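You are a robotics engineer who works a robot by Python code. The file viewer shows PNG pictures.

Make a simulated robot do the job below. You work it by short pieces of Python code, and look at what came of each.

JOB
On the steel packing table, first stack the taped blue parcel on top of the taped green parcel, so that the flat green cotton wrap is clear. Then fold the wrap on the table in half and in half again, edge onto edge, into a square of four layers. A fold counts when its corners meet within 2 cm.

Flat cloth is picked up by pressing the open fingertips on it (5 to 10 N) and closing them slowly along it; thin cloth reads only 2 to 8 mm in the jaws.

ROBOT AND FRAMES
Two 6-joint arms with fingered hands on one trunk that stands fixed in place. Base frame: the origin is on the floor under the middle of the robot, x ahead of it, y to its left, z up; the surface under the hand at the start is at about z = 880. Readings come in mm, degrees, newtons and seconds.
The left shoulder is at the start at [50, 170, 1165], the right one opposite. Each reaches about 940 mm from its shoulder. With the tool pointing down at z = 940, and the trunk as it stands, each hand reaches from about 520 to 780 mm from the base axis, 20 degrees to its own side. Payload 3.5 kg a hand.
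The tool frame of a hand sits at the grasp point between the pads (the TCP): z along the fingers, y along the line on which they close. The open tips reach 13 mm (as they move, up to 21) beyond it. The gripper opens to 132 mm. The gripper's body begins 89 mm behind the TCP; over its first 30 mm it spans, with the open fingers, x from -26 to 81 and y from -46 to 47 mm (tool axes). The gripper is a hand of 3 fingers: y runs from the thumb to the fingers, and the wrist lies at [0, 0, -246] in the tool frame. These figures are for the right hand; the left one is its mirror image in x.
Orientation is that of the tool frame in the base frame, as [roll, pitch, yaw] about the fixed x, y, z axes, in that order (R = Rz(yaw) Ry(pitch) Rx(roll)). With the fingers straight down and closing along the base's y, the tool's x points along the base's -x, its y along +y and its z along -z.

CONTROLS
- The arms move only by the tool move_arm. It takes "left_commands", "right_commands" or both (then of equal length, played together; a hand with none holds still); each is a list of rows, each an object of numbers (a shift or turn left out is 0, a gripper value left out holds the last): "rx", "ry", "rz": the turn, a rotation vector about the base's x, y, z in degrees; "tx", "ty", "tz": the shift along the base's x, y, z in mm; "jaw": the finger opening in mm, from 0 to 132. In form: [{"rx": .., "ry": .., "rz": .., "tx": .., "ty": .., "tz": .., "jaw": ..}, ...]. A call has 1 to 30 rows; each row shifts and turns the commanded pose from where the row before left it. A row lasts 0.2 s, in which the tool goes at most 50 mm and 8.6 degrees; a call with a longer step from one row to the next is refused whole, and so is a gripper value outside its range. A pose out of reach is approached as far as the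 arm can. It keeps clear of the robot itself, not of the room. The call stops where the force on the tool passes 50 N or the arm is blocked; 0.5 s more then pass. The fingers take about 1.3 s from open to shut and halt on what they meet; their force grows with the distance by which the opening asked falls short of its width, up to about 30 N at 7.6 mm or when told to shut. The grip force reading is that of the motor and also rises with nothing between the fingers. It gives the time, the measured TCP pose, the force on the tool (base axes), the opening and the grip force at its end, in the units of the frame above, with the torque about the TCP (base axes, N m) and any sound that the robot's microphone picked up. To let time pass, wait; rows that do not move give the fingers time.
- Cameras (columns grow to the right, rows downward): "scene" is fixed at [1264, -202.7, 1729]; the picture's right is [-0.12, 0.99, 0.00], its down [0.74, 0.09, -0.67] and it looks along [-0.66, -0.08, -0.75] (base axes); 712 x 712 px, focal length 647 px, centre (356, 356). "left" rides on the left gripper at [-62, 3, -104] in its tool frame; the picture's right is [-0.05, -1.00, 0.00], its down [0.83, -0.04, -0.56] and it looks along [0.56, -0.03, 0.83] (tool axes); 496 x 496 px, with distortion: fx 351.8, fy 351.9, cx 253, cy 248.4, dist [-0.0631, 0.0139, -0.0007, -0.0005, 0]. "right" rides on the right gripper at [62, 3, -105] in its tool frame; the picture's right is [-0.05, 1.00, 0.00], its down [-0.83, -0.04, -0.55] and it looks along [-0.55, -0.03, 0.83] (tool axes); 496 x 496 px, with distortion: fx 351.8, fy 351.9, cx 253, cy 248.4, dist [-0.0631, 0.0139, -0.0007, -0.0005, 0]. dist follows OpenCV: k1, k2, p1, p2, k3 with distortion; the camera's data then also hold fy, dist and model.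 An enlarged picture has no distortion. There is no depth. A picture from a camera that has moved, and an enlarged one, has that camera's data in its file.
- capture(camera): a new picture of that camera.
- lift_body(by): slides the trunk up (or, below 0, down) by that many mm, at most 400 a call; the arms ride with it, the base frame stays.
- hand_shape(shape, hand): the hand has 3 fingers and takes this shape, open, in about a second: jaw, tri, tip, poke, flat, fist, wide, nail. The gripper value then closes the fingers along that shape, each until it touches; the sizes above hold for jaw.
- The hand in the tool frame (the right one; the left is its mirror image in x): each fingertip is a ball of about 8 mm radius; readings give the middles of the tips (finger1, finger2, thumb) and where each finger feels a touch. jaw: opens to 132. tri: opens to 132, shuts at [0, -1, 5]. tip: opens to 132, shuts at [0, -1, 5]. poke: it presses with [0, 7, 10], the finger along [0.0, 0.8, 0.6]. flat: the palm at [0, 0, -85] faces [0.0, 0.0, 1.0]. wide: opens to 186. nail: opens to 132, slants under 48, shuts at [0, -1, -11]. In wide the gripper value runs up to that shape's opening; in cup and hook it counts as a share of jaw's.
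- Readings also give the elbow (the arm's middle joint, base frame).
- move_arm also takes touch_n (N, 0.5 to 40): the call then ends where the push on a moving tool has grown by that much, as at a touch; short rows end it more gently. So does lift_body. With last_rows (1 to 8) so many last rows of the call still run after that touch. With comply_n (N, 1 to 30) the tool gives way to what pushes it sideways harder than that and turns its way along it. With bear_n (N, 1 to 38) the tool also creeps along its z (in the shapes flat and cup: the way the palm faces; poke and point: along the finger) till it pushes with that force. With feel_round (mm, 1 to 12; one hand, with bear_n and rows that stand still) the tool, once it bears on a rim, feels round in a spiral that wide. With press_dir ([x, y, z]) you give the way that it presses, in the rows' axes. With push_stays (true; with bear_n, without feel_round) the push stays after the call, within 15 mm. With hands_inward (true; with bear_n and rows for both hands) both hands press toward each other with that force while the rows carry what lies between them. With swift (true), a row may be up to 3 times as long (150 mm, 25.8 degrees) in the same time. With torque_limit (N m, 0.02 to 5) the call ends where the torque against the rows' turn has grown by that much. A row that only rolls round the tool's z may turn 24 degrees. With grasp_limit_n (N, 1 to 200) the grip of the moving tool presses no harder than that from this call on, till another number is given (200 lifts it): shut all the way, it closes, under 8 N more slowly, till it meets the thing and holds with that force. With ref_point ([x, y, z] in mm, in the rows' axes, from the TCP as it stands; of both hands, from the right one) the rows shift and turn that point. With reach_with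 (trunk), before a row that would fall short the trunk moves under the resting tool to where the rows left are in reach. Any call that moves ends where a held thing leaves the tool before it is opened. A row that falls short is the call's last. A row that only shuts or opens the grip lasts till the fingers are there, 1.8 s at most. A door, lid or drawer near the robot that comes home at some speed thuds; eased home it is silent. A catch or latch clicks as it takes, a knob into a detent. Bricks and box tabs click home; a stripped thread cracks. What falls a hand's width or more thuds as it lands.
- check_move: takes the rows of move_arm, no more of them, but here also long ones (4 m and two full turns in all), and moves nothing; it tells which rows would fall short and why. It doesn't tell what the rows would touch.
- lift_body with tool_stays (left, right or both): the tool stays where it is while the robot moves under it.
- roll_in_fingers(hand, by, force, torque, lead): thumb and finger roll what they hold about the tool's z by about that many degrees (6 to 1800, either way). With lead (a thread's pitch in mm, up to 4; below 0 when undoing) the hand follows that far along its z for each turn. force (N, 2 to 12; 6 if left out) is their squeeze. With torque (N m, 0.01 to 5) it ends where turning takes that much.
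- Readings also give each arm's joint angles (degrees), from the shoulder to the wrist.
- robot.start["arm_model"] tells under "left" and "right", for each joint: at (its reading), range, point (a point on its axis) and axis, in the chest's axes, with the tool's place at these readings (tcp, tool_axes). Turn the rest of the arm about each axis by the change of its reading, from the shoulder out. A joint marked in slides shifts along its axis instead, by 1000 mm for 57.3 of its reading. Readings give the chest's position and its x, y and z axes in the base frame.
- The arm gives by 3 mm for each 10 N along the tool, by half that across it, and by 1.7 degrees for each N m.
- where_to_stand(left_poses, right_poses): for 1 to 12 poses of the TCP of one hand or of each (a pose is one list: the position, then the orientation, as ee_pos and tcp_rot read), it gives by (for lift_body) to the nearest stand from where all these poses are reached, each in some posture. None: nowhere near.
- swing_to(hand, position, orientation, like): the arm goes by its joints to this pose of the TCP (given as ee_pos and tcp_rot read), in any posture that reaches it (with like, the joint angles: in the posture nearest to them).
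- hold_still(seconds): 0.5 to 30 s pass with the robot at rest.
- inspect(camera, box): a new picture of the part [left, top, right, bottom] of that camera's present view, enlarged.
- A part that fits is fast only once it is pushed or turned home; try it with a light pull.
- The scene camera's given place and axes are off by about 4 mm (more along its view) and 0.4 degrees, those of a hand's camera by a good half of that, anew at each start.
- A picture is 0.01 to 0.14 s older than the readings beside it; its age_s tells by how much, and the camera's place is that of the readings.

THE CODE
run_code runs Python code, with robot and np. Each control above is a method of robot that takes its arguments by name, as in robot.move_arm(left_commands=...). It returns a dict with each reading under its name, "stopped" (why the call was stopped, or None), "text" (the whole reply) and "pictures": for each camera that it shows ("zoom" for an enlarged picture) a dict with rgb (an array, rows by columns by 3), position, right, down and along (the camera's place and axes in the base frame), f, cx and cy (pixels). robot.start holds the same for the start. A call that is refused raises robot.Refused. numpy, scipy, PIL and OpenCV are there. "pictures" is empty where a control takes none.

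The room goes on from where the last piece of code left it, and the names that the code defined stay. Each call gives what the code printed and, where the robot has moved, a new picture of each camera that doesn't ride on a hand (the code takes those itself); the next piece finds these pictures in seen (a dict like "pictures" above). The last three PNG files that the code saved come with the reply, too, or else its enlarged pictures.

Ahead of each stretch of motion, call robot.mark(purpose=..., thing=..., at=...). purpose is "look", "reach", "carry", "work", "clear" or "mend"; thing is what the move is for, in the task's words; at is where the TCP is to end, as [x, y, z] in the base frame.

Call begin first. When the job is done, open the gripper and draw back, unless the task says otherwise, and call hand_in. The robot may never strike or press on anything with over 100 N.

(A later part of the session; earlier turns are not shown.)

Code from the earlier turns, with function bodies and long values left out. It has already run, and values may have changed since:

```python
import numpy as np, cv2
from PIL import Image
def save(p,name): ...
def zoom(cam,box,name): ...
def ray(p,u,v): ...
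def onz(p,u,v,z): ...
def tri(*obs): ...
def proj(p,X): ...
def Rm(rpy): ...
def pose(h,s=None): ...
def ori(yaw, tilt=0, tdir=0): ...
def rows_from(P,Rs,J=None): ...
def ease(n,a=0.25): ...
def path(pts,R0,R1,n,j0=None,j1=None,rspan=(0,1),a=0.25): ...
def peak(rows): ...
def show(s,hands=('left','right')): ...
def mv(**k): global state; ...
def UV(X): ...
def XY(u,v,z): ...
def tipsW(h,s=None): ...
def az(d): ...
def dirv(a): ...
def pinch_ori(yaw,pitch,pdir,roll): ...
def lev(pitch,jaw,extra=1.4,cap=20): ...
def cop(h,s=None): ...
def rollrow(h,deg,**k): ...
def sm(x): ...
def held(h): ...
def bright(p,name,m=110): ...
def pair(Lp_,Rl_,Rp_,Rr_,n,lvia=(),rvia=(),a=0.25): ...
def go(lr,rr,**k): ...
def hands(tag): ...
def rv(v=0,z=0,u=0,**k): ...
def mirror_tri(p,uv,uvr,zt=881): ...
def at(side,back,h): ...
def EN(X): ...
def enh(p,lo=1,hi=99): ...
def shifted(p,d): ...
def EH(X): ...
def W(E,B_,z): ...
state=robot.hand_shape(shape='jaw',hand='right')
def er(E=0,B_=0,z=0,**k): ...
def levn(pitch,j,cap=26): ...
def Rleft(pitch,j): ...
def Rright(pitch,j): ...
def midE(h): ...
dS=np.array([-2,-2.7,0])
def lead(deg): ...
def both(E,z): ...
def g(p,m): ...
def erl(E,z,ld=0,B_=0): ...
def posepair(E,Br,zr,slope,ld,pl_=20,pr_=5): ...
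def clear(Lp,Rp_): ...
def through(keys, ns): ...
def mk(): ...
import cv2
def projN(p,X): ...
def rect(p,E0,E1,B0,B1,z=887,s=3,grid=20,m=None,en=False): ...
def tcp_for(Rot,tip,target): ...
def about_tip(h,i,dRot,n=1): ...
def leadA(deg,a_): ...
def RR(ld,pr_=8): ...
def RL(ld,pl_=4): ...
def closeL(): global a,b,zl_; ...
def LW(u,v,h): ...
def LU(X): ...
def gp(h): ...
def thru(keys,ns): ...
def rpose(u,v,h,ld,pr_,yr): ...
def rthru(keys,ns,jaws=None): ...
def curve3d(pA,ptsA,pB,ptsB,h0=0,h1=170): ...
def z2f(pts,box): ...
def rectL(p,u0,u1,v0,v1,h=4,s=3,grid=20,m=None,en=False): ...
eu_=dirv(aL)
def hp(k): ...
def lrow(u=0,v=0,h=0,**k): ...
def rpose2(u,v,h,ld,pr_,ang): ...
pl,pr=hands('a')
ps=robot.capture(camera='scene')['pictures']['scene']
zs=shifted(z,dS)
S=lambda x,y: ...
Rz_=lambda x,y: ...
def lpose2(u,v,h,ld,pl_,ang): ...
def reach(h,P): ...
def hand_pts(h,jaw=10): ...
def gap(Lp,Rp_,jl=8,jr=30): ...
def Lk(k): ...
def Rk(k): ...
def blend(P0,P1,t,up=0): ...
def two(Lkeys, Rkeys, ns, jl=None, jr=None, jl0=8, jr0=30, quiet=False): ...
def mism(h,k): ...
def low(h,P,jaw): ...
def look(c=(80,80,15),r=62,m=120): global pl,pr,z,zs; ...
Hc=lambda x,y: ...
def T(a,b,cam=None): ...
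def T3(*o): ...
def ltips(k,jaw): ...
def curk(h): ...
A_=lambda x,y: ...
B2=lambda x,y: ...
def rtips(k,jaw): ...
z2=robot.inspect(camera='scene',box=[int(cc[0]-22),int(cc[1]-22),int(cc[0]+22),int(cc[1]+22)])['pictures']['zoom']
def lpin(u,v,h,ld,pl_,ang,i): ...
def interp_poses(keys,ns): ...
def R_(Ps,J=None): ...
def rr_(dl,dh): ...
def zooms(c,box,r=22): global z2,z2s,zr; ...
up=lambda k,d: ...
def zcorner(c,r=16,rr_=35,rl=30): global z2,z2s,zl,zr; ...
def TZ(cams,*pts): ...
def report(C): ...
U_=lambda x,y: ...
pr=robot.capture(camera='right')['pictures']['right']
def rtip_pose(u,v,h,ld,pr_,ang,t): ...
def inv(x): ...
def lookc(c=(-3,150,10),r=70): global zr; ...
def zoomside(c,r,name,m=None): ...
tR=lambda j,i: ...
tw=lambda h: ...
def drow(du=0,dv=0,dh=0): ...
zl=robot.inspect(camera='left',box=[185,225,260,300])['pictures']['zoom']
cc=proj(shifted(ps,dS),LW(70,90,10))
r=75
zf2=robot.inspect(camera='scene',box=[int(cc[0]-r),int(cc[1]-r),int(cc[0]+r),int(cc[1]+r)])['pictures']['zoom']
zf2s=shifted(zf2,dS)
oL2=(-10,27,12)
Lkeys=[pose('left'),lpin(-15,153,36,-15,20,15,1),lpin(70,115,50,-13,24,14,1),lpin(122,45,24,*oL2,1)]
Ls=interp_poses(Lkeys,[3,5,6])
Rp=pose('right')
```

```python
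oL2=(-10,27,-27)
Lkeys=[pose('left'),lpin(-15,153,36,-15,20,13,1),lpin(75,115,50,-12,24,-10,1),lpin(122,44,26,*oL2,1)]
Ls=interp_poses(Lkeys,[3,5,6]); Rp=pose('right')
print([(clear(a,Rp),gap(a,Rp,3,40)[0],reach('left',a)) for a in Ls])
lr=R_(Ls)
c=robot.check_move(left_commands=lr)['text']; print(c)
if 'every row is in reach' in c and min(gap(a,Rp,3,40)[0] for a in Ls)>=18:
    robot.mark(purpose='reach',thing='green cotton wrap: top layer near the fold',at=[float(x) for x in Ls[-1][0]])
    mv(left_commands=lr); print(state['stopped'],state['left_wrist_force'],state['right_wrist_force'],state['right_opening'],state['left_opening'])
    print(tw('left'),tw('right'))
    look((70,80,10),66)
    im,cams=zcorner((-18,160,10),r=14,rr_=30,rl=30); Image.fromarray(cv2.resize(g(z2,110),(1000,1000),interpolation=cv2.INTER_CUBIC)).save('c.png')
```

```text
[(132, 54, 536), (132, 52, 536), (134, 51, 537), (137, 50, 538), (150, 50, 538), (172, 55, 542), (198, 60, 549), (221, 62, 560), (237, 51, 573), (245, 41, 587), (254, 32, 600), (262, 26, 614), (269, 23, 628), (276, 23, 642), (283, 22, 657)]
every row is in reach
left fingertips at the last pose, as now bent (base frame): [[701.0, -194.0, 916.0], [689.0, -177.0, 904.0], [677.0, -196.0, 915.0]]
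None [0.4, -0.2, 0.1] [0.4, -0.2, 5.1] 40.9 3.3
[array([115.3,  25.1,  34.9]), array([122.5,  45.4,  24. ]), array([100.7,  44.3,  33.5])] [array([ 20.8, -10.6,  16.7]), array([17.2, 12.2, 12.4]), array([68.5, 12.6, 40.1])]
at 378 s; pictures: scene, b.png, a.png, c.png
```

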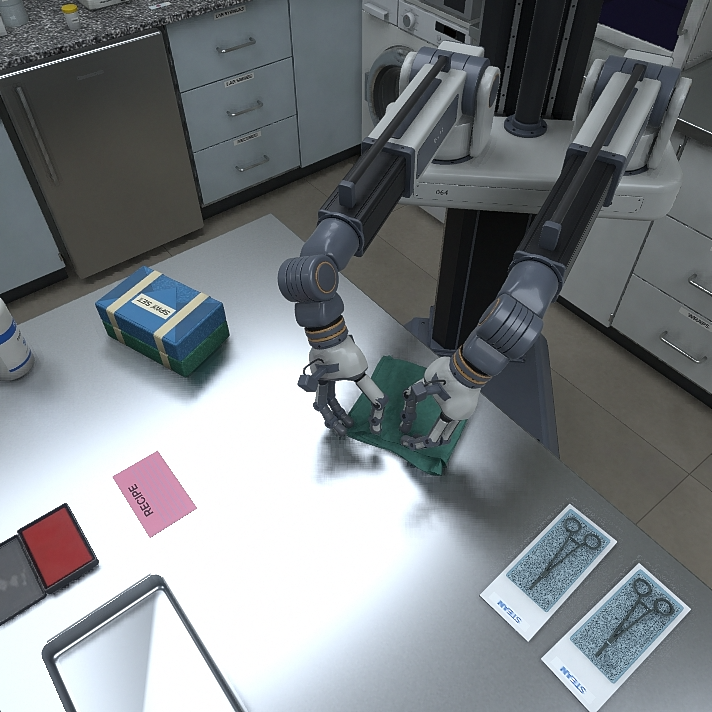

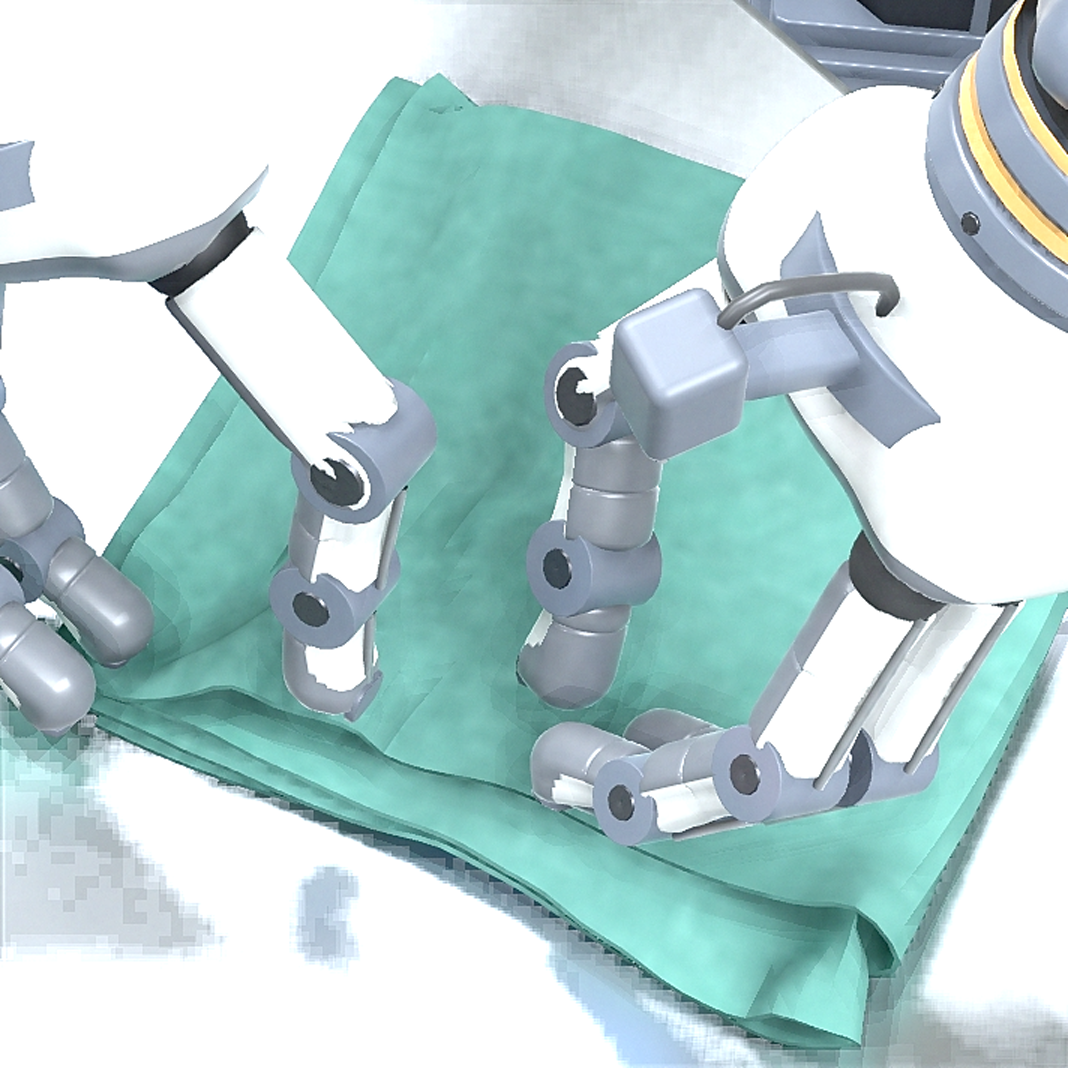

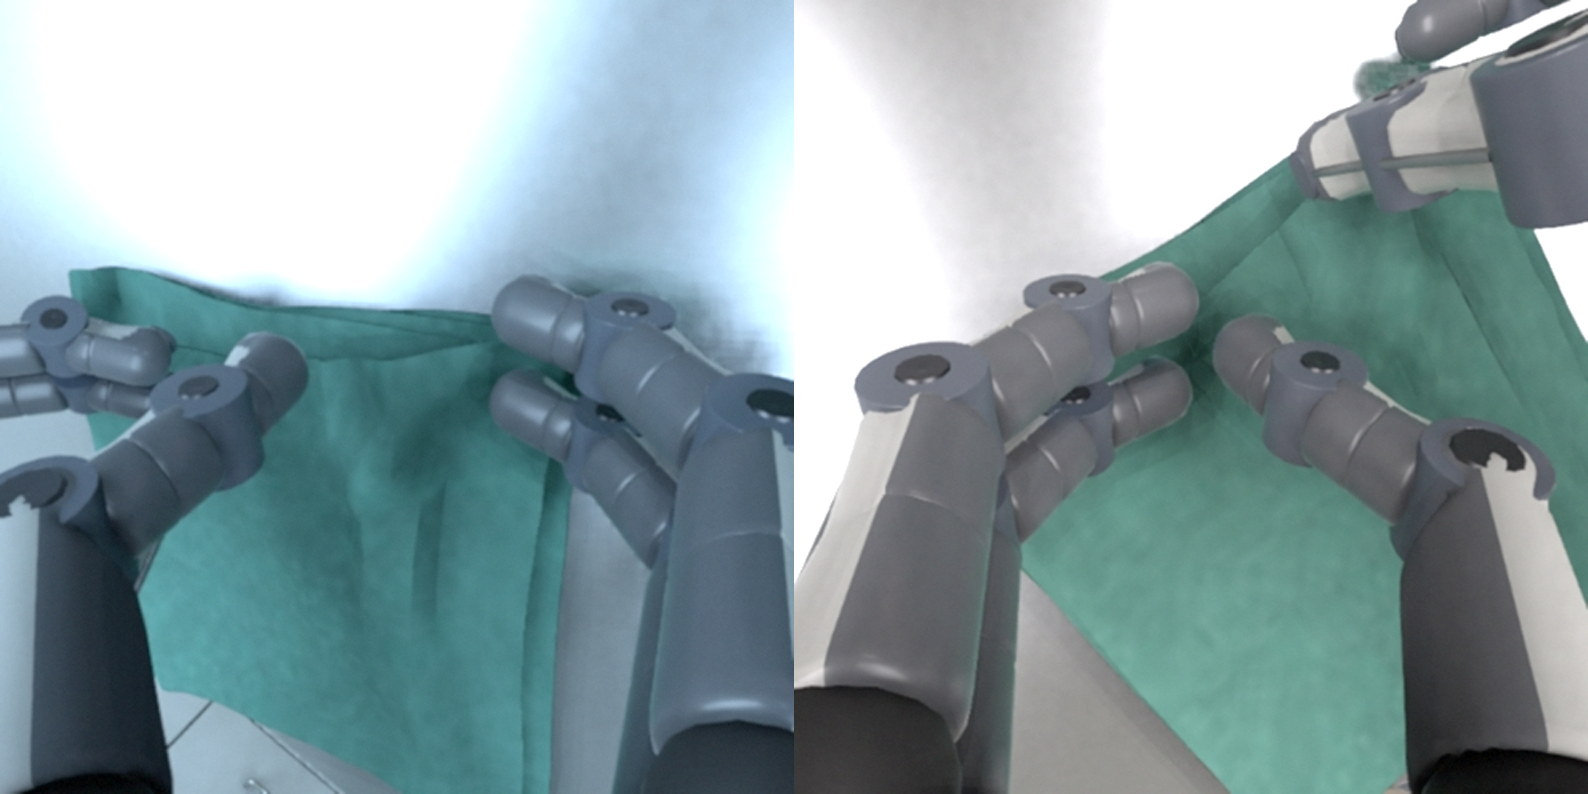

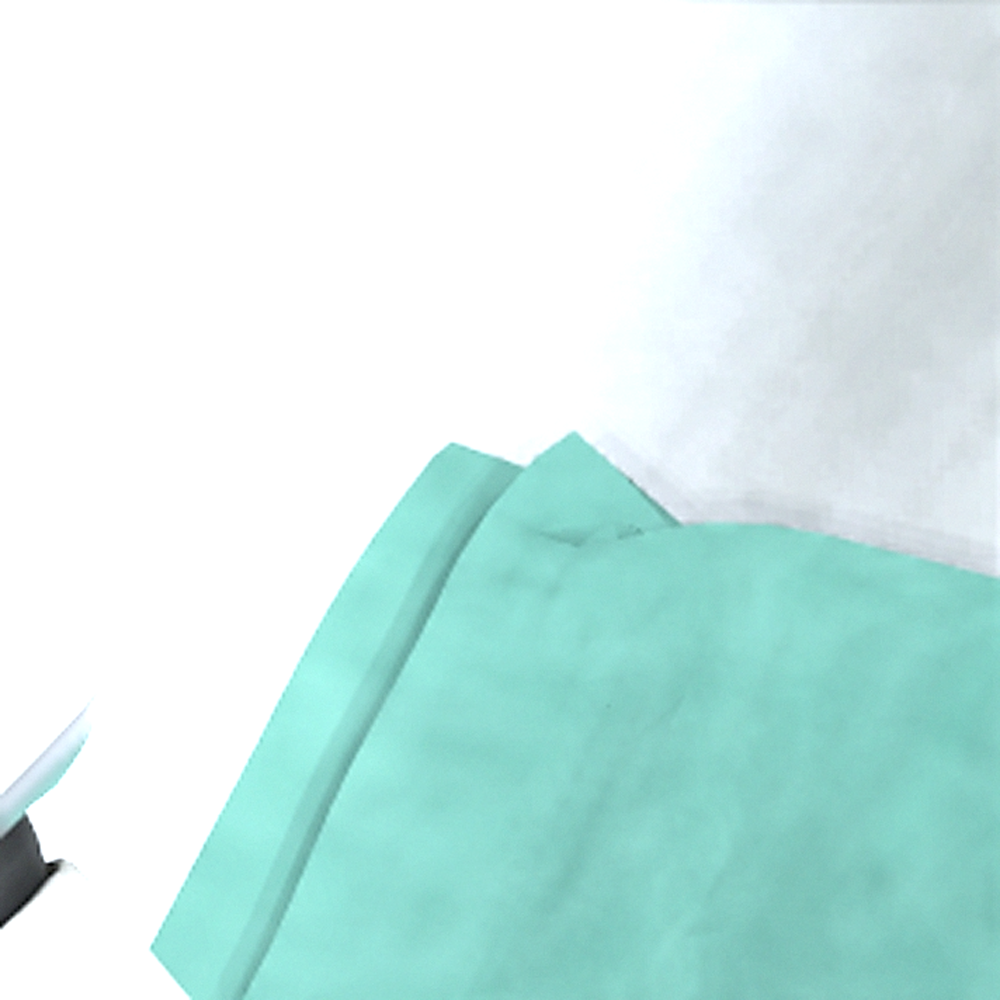

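```python
robot.mark(purpose='work',thing='green cotton wrap: stroke the top layer flat toward the fold',at=[float(x) for x in pose('left')[0]+eu_*10+[0,0,-12]])
mv(left_commands=[drow(0,-0.8,-3),drow(0,-0.8,-3),drow(0,-0.4,-2),{},{},{},{}],bear_n=1.8,press_dir=[0,0,-1]); print(state['left_wrist_force'],state.get('left_mean force'),tw('left'))
mv(left_commands=[{},{},drow(2.5,0.1),drow(3.5,0.1),drow(3.5,0.1),drow(1.5,0),{}],bear_n=1.8,press_dir=[0,0,-1]); print(state['stopped'],state['left_wrist_force'],state['right_wrist_force'],state['right_opening'],state['left_opening'])
print(tw('left'),tw('right'))
look((80,70,10),66)
Image.fromarray(rectL(zs,-40,210,-30,200,h=10,s=4,m=120)).save('c.png')
```

```text
[0.1, 0.8, 0.7] [-0.09, 0.14, 0.0] [array([116.4,  22.7,  22.5]), array([123.7,  42.9,  11.6]), array([101.8,  41.9,  21.1])]
None [-1.0, -0.4, 1.8] [-0.7, -0.8, 3.8] 40.2 2.8
[array([126.7,  24.6,  23.6]), array([133.4,  44.2,  13.2]), array([112.1,  43.8,  22.2])] [array([ 19.9, -10.3,  15.7]), array([17.4, 13.3, 12.1]), array([67.6, 12.9, 39.1])]
at 382 s; pictures: scene, b.png, a.png, c.png
```

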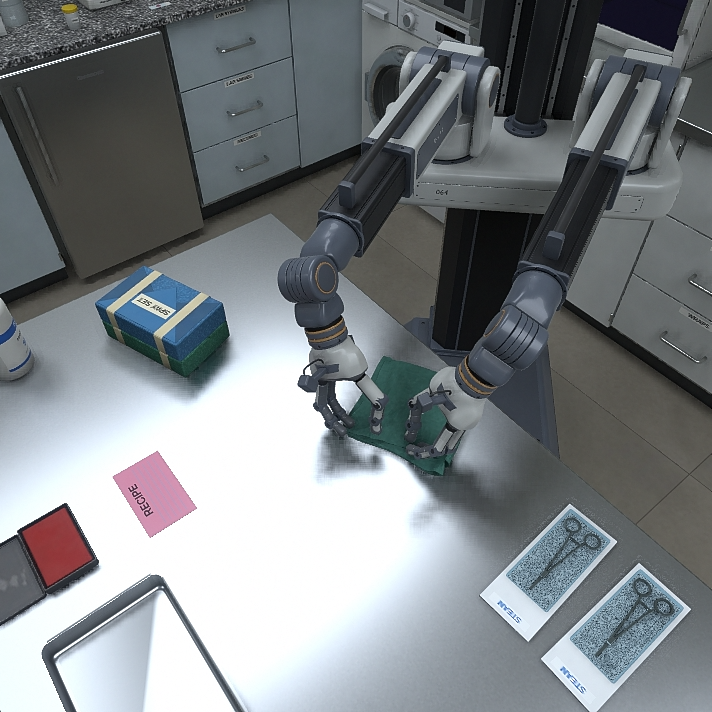

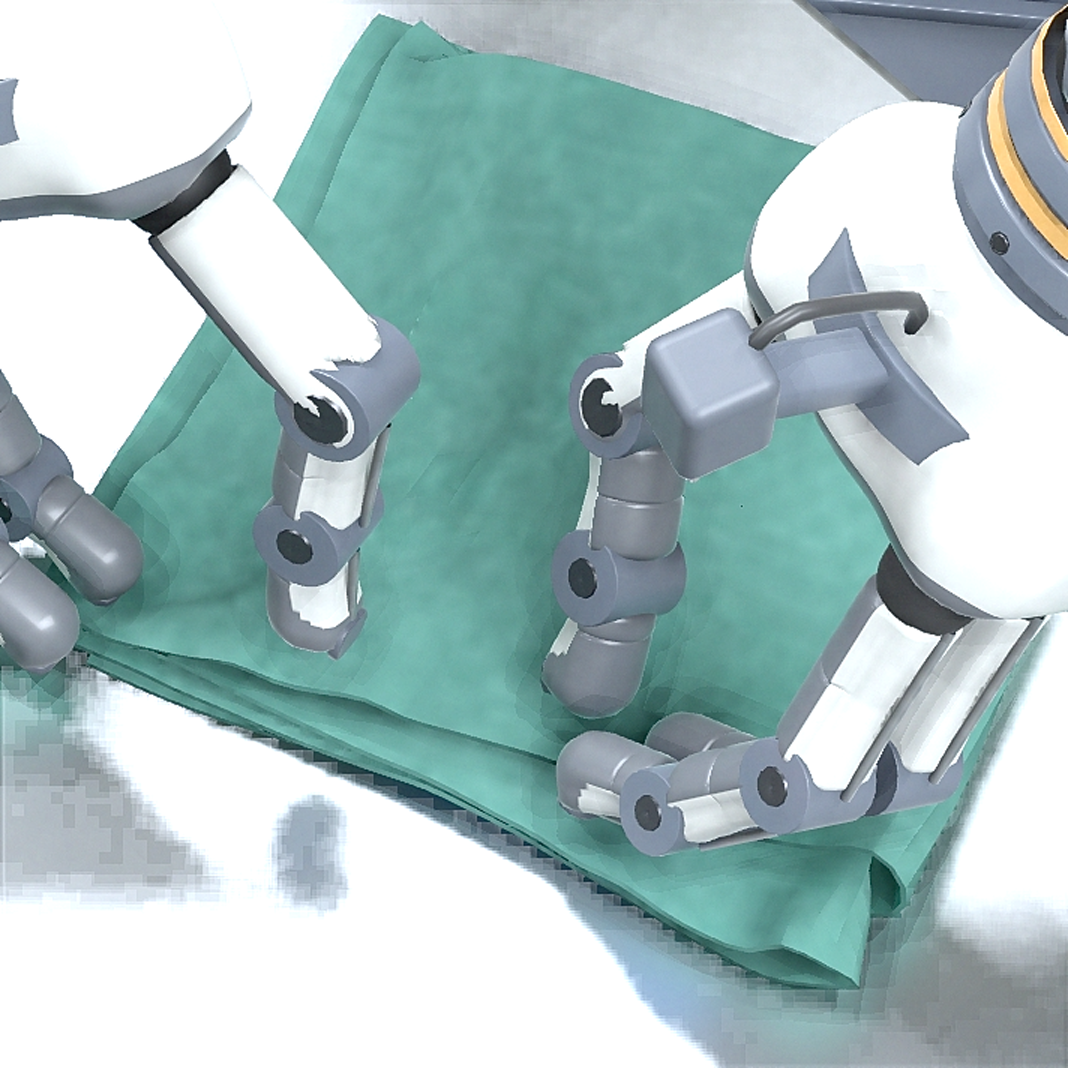

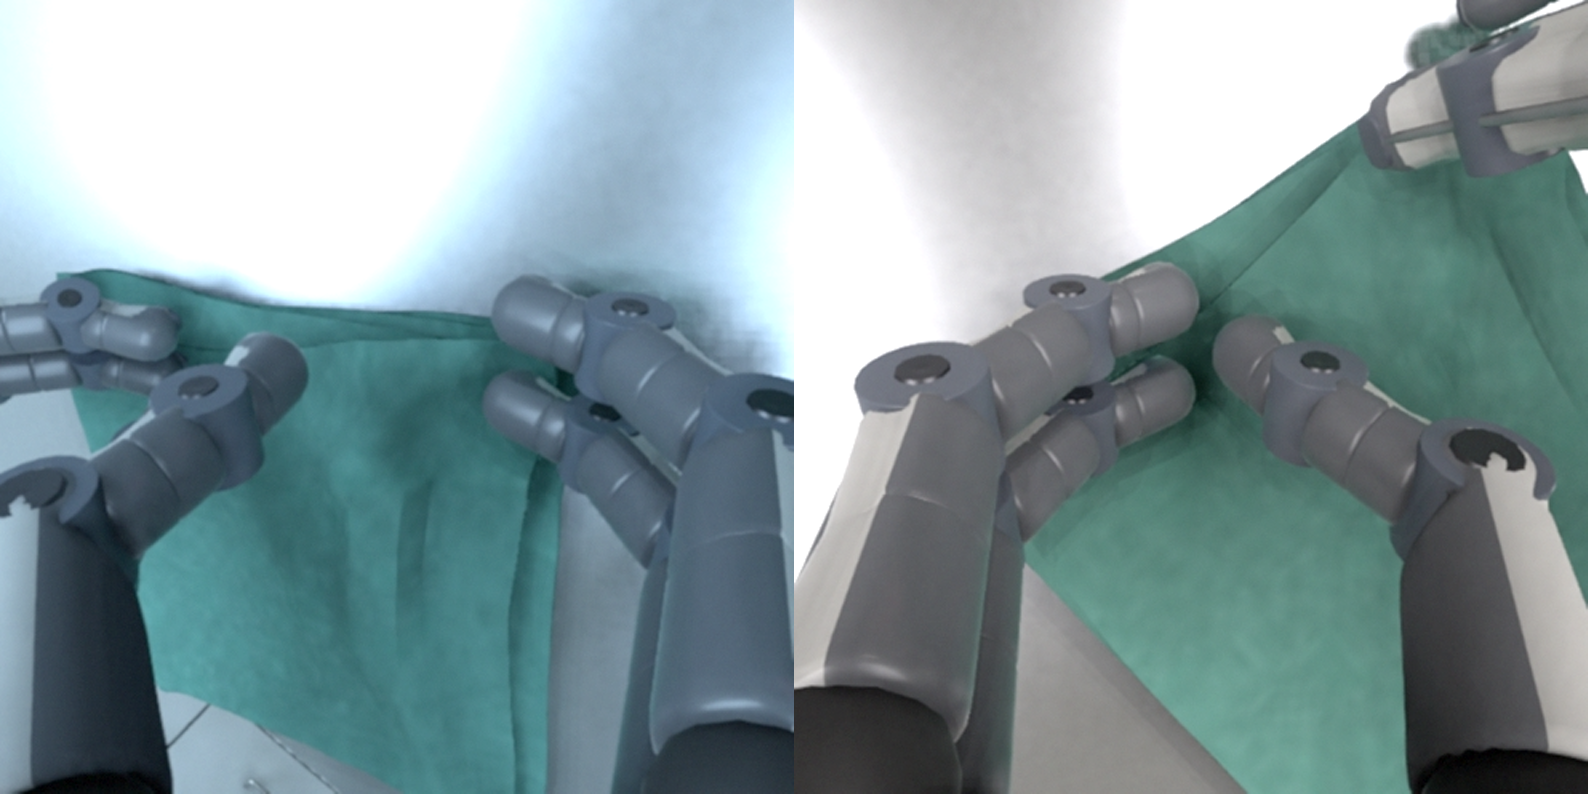

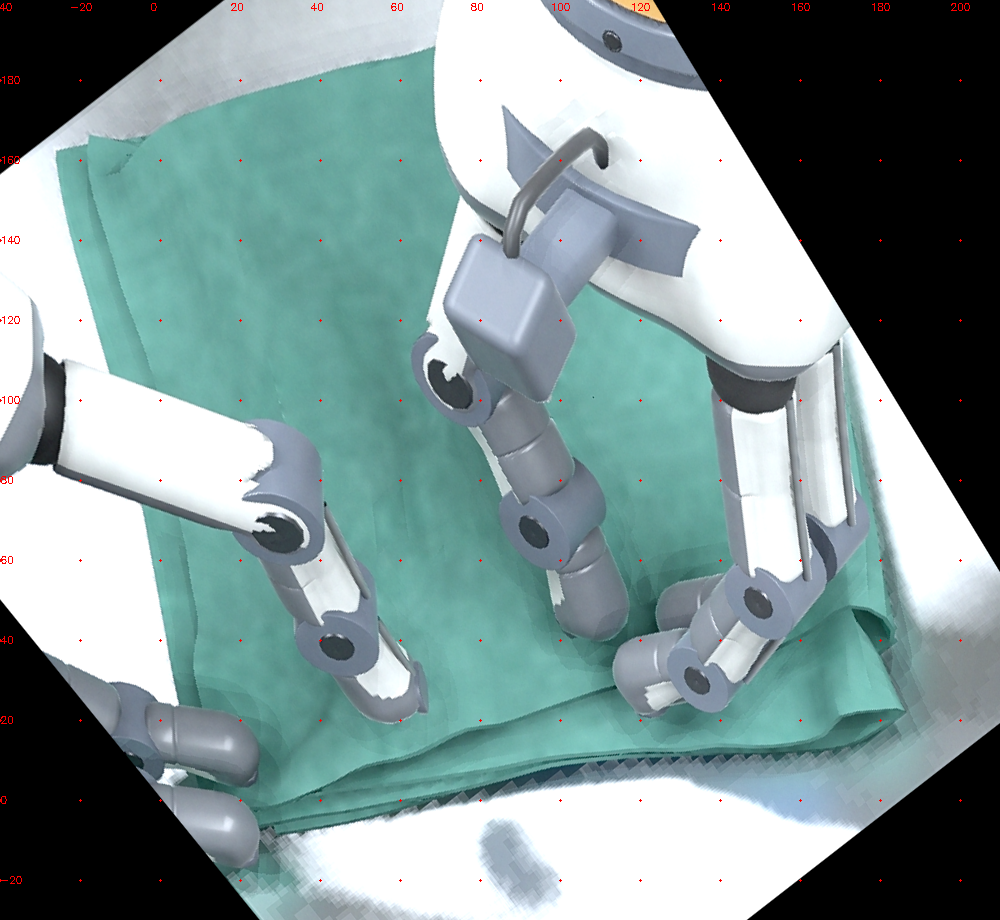

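```python
Lp=pose('left')
for u_,v_ in ((60,5),(68,7)):
  for o in ((30,-13,-10),(33,-13,-20),(30,-5,-20),(26,-8,-25)):
    Rq=rtip_pose(u_,v_,11,*o,tR(40,1)); print(u_,o,clear(Lp,Rq),gap(Lp,Rq,3,40)[0],gap(Lp,(Rq[0]+[0,0,25],Rq[1]),3,40)[0],reach('right',Rq),[LU(Rq[0]+Rq[1].apply(t)).round(0) for t in state['right_fingertips']])
Rkeys=[pose('right'),rtip_pose(17.5,13,32,26,-13,11,tR(40,1)),rtip_pose(30,16,62,28,-11,-4,tR(40,1))]
Rs=interp_poses(Rkeys,[2,3]); print([(clear(Lp,b),gap(Lp,b,3,40)[0]) for b in Rs])
rr=R_(Rs)
if min(gap(Lp,b,3,40)[0] for b in Rs)>=16:
    robot.mark(purpose='reach',thing='green cotton wrap: exposed strip of the lower layers',at=[float(x) for x in rtip_pose(62,5,11,30,-8,-20,tR(40,1))[0]])
    mv(right_commands=rr); print(state['stopped'],state['left_wrist_force'],state['right_wrist_force'],state['right_opening'],state['left_opening'])
    print(tw('left'),tw('right'))
    look((35,10,10),30)
    im,cams=zcorner((17,-2,8),r=12,rr_=35,rl=30); Image.fromarray(im).save('c.png')
```

```text
60 (30, -13, -10) 242 25 14 557 [array([ 54., -17.,  15.]), array([61.,  5., 12.]), array([105., -14.,  43.])]
60 (33, -13, -20) 235 34 21 540 [array([ 50., -16.,  15.]), array([61.,  5., 12.]), array([ 99., -21.,  45.])]
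60 (30, -5, -20) 249 32 26 573 [array([ 51., -17.,  13.]), array([61.,  5., 12.]), array([101., -23.,  41.])]
60 (26, -8, -25) 221 35 25 568 [array([ 49., -16.,  14.]), array([61.,  5., 12.]), array([100., -27.,  38.])]
68 (30, -13, -10) 233 20 8 558 [array([ 62., -15.,  15.]), array([69.,  7., 12.]), array([113., -12.,  43.])]
68 (33, -13, -20) 226 28 14 541 [array([ 58., -14.,  15.]), array([69.,  7., 12.]), array([107., -19.,  45.])]
68 (30, -5, -20) 240 27 20 573 [array([ 59., -15.,  13.]), array([69.,  7., 12.]), array([109., -21.,  41.])]
68 (26, -8, -25) 212 29 18 569 [array([ 57., -14.,  14.]), array([69.,  7., 12.]), array([108., -25.,  38.])]
[(292, 33), (291, 36), (291, 38), (288, 38), (284, 32), (278, 27)]
None [-0.6, 0.0, 2.9] [-0.6, -0.2, -0.1] 40.6 3.0
[array([126.6,  23.3,  21.7]), array([134.7,  43. ,  10.9]), array([112. ,  42.5,  20.3])] [array([26.1, -8.9, 64.1]), array([30.4, 14.7, 60.6]), array([77.3, -0.9, 90.2])]
at 383 s; pictures: scene, b.png, a.png, c.png
```

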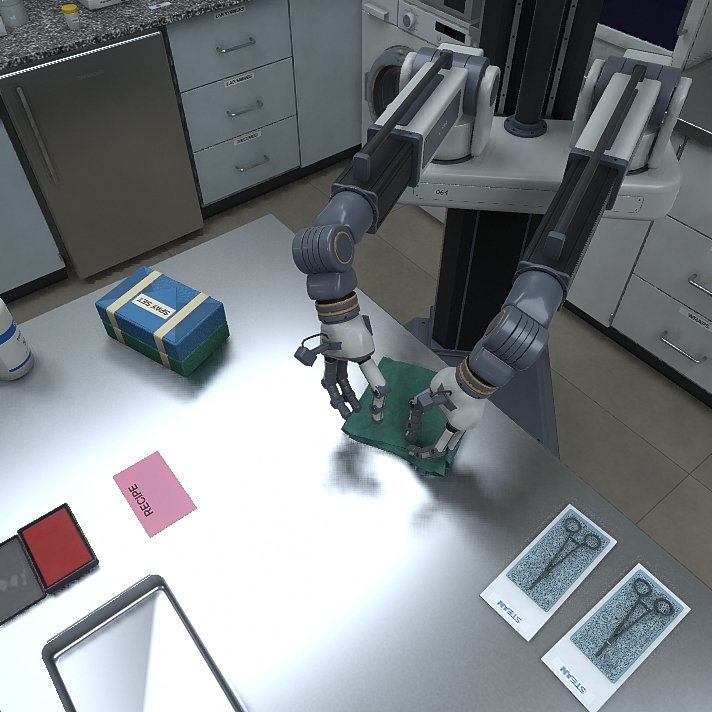

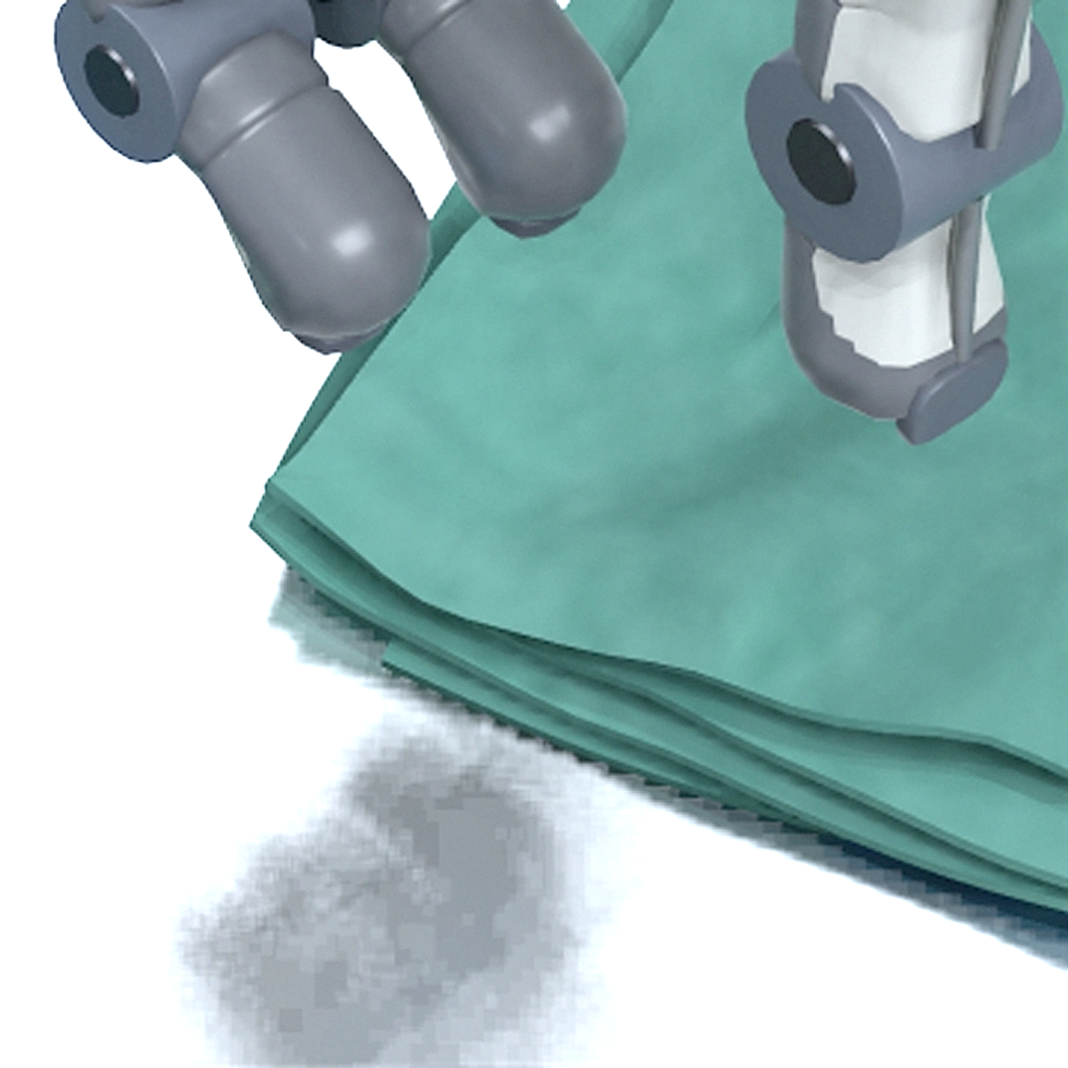

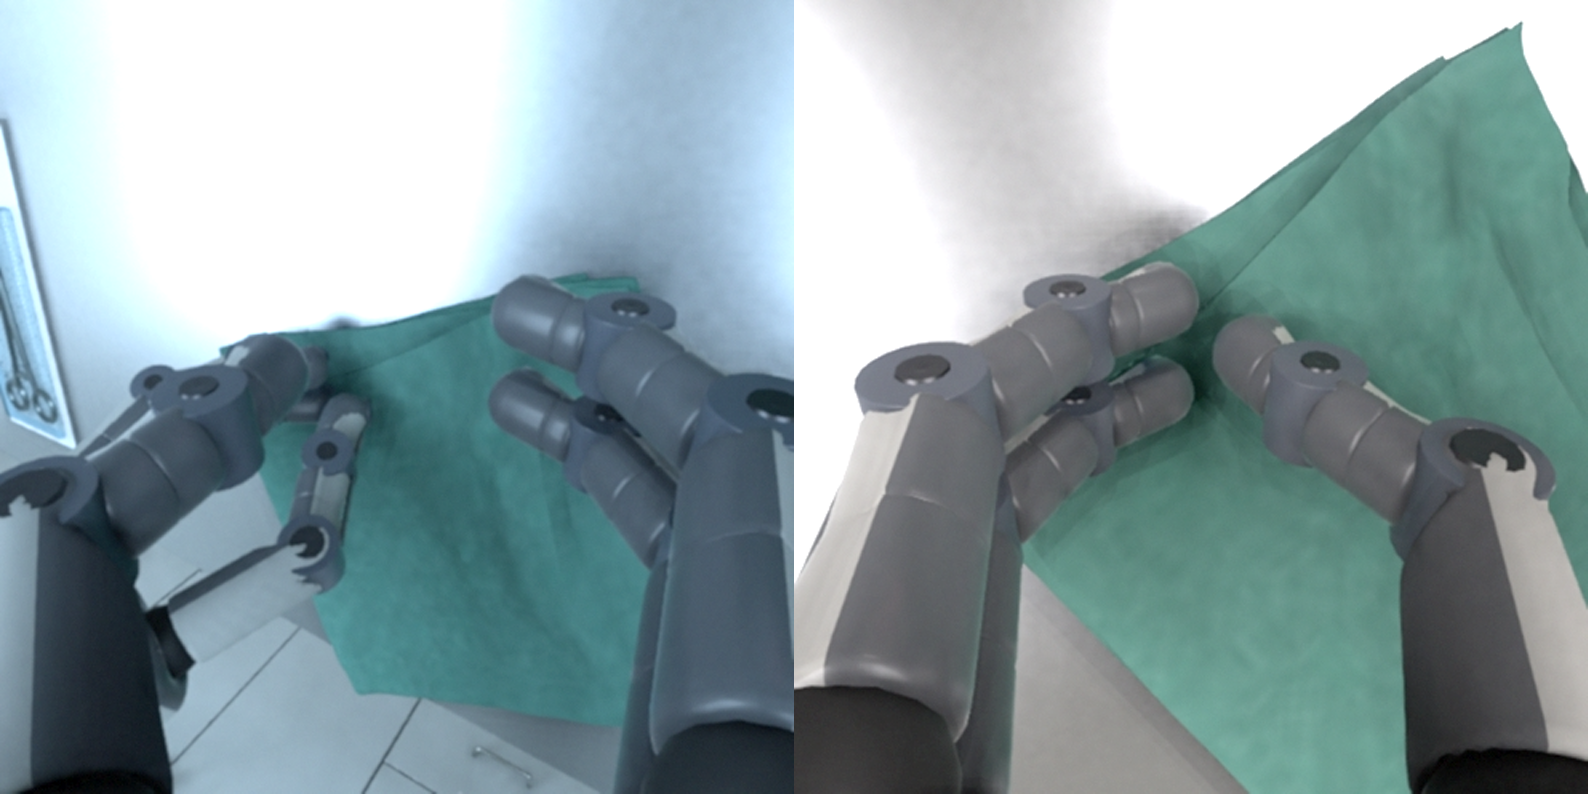

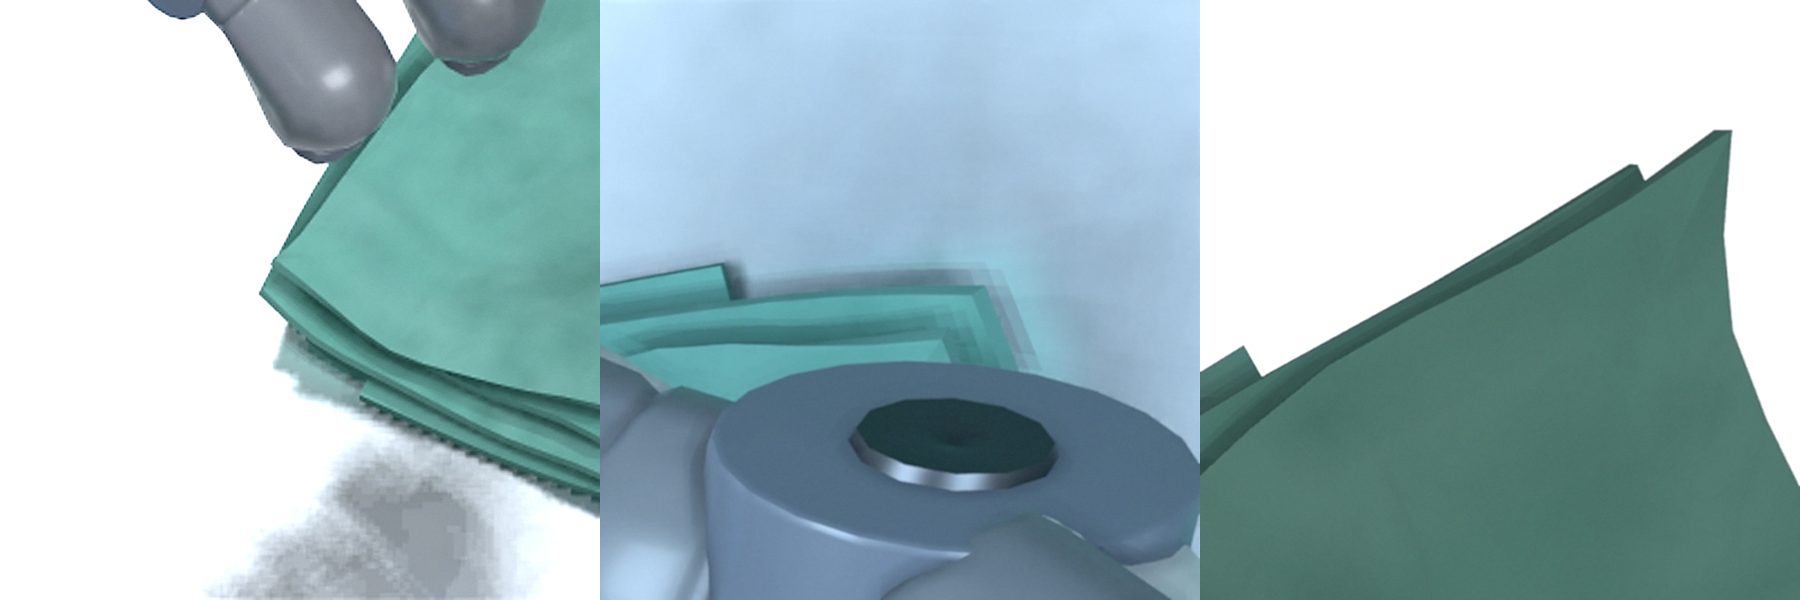

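```python
C={'N':TZ(cams,(361,396),(722,265),(1244,347)),'R':TZ(cams,(260,291),(981,289),(1634,165)),'L':TZ(cams,(274,260),(944,340),(1724,130))}
report(C)
print('L pairs',TZ(cams,(274,260),(944,340),None),TZ(cams,(274,260),None,(1724,130)),TZ(cams,None,(944,340),(1724,130)))
print('N pairs',TZ(cams,(361,396),(722,265),None),TZ(cams,(361,396),None,(1244,347)),TZ(cams,None,(722,265),(1244,347)))
cc=proj(shifted(ps,dS),LW(15,-2,8)); r=6
z3=robot.inspect(camera='scene',box=[int(cc[0]-r),int(cc[1]-r),int(cc[0]+r),int(cc[1]+r)])['pictures']['zoom']; z3s=shifted(z3,dS)
Image.fromarray(cv2.resize(g(z3,110),(1000,1000),interpolation=cv2.INTER_CUBIC)).save('b.png')
Image.fromarray(rectL(zs,-10,90,-25,35,h=10,s=10,grid=10,m=110)).save('a.png')
```

```text
N (array([27.7, -5. ,  3.9]), [1.5, 1.1, 1.1])
R (array([12.6, -4.5, 10.9]), [1.2, 1.1, 0.8])
L (array([13.7, -3.2, 16.7]), [1.3, 1.3, 0.9])
{'NR': 16.7, 'NL': 19.1, 'RL': 6.0}
L pairs (array([13.5, -1.8, 13.4]), [0.7, 0.7]) (array([14.3, -4. , 17.3]), [0.8, 0.8]) (array([13.5, -2.9, 17.8]), [0.8, 0.8])
N pairs (array([27.9, -3.9,  0.7]), [0.6, 0.6]) (array([28.2, -5.7,  4.5]), [1.1, 1.1]) (array([27.4, -4.7,  5.4]), [0.6, 0.6])
at 383 s; pictures: b.png, a.png
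```

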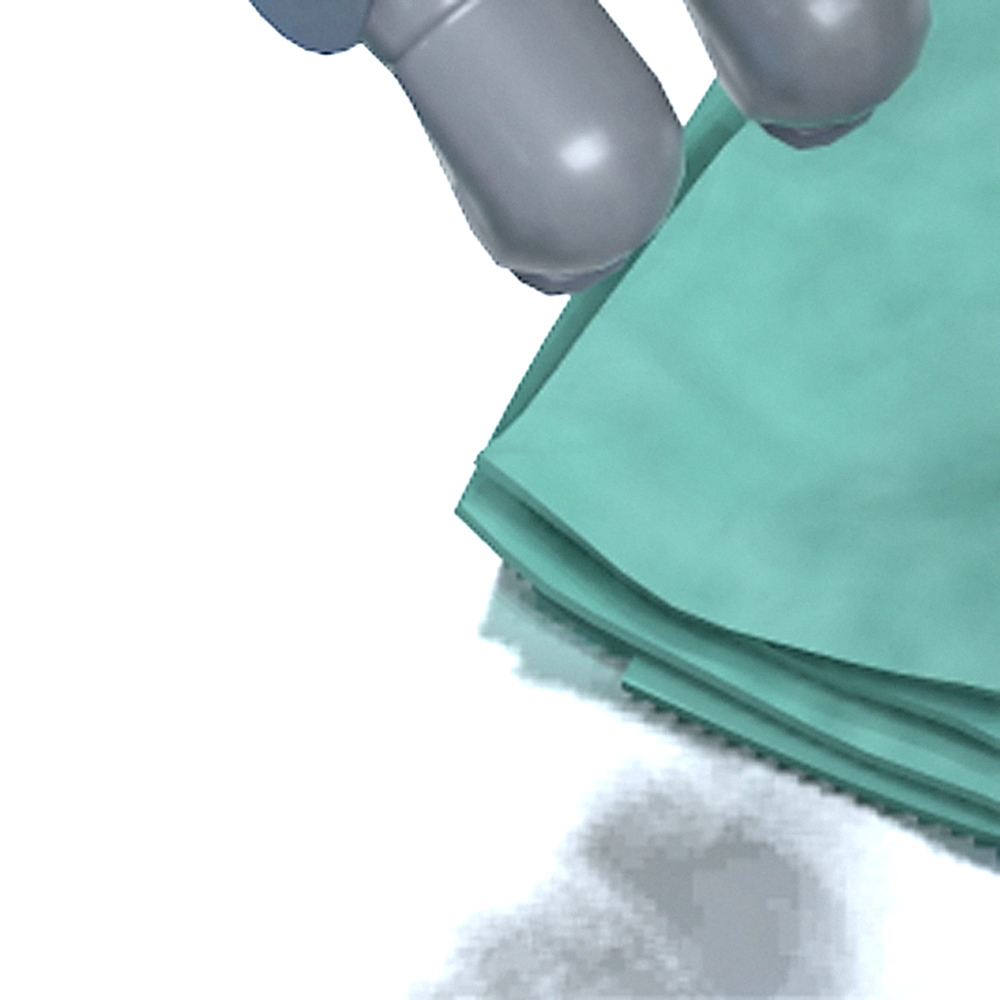

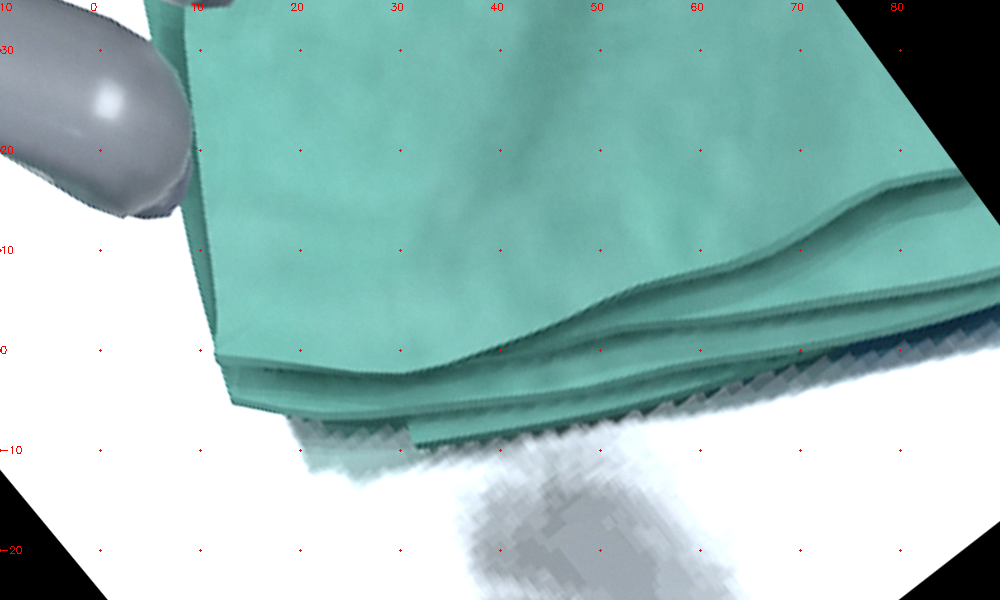

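```python
Lp=pose('left')
for o in ((30,-5,-20),(28,-5,-30),(28,-4,-38),(24,-4,-35),(32,-4,-30)):
    Rq=rtip_pose(76,6,11,*o,tR(40,1)); print(o,clear(Lp,Rq),gap(Lp,Rq,3,40)[0],gap(Lp,(Rq[0]+[0,0,15],Rq[1]),3,40)[0],reach('right',Rq),[LU(Rq[0]+Rq[1].apply(t)).round(0) for t in state['right_fingertips']])
oR=(28,-5,-32); tR2=np.array(state['right_fingertips'][1])
Rkeys=[pose('right'),rtip_pose(60,7,42,28,-7,-25,tR2),rtip_pose(75.5,6,19,*oR,tR2)]
Rs=interp_poses(Rkeys,[4,4]); print([(clear(Lp,b),gap(Lp,b,3,40)[0]) for b in Rs])
rr=R_(Rs); c=robot.check_move(right_commands=rr)['text']; print(c)
if 'every row is in reach' in c and min(gap(Lp,b,3,40)[0] for b in Rs)>=18:
    robot.mark(purpose='reach',thing='green cotton wrap: exposed strip of the lower layers',at=[float(x) for x in Rs[-1][0]])
    mv(right_commands=rr); print(state['stopped'],state['left_wrist_force'],state['right_wrist_force'],state['right_opening'],state['left_opening'])
    print(tw('left'),tw('right'))
    look((75,10,10),30)
    Image.fromarray(np.hstack([rectL(zs,40,110,-25,35,h=10,s=10,grid=10,m=110),rectL(pl,40,110,-25,35,h=10,s=10,grid=10,m=130)])).save('c.png')
```

```text
(30, -5, -20) 232 26 18 577 [array([ 67., -16.,  13.]), array([77.,  6., 11.]), array([117., -22.,  41.])]
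(28, -5, -30) 213 27 22 572 [array([ 64., -14.,  13.]), array([77.,  6., 11.]), array([113., -29.,  39.])]
(28, -4, -38) 205 28 27 567 [array([ 61., -12.,  12.]), array([77.,  6., 11.]), array([108., -34.,  39.])]
(24, -4, -35) 200 21 21 583 [array([ 62., -13.,  12.]), array([77.,  6., 11.]), array([111., -33.,  36.])]
(32, -4, -30) 227 29 25 562 [array([ 64., -14.,  12.]), array([77.,  6., 11.]), array([111., -28.,  43.])]
[(279, 28), (267, 23), (256, 21), (244, 21), (232, 23), (227, 24), (221, 25), (216, 26), (212, 27)]
every row is in reach
right fingertips at the last pose, as now bent (base frame): [[704.0, -260.0, 901.0], [694.0, -238.0, 899.0], [744.0, -227.0, 927.0]]
None [-1.1, 0.4, 3.2] [0.8, 0.2, 0.7] 40.6 2.9
[array([126.7,  23.3,  21.8]), array([134.8,  43. ,  11. ]), array([112.1,  42.5,  20.4])] [array([ 62.5, -10.6,  19.1]), array([76.4,  9.2, 17.5]), array([111.3, -26.9,  45.7])]
at 385 s; pictures: scene, b.png, a.png, c.png
```

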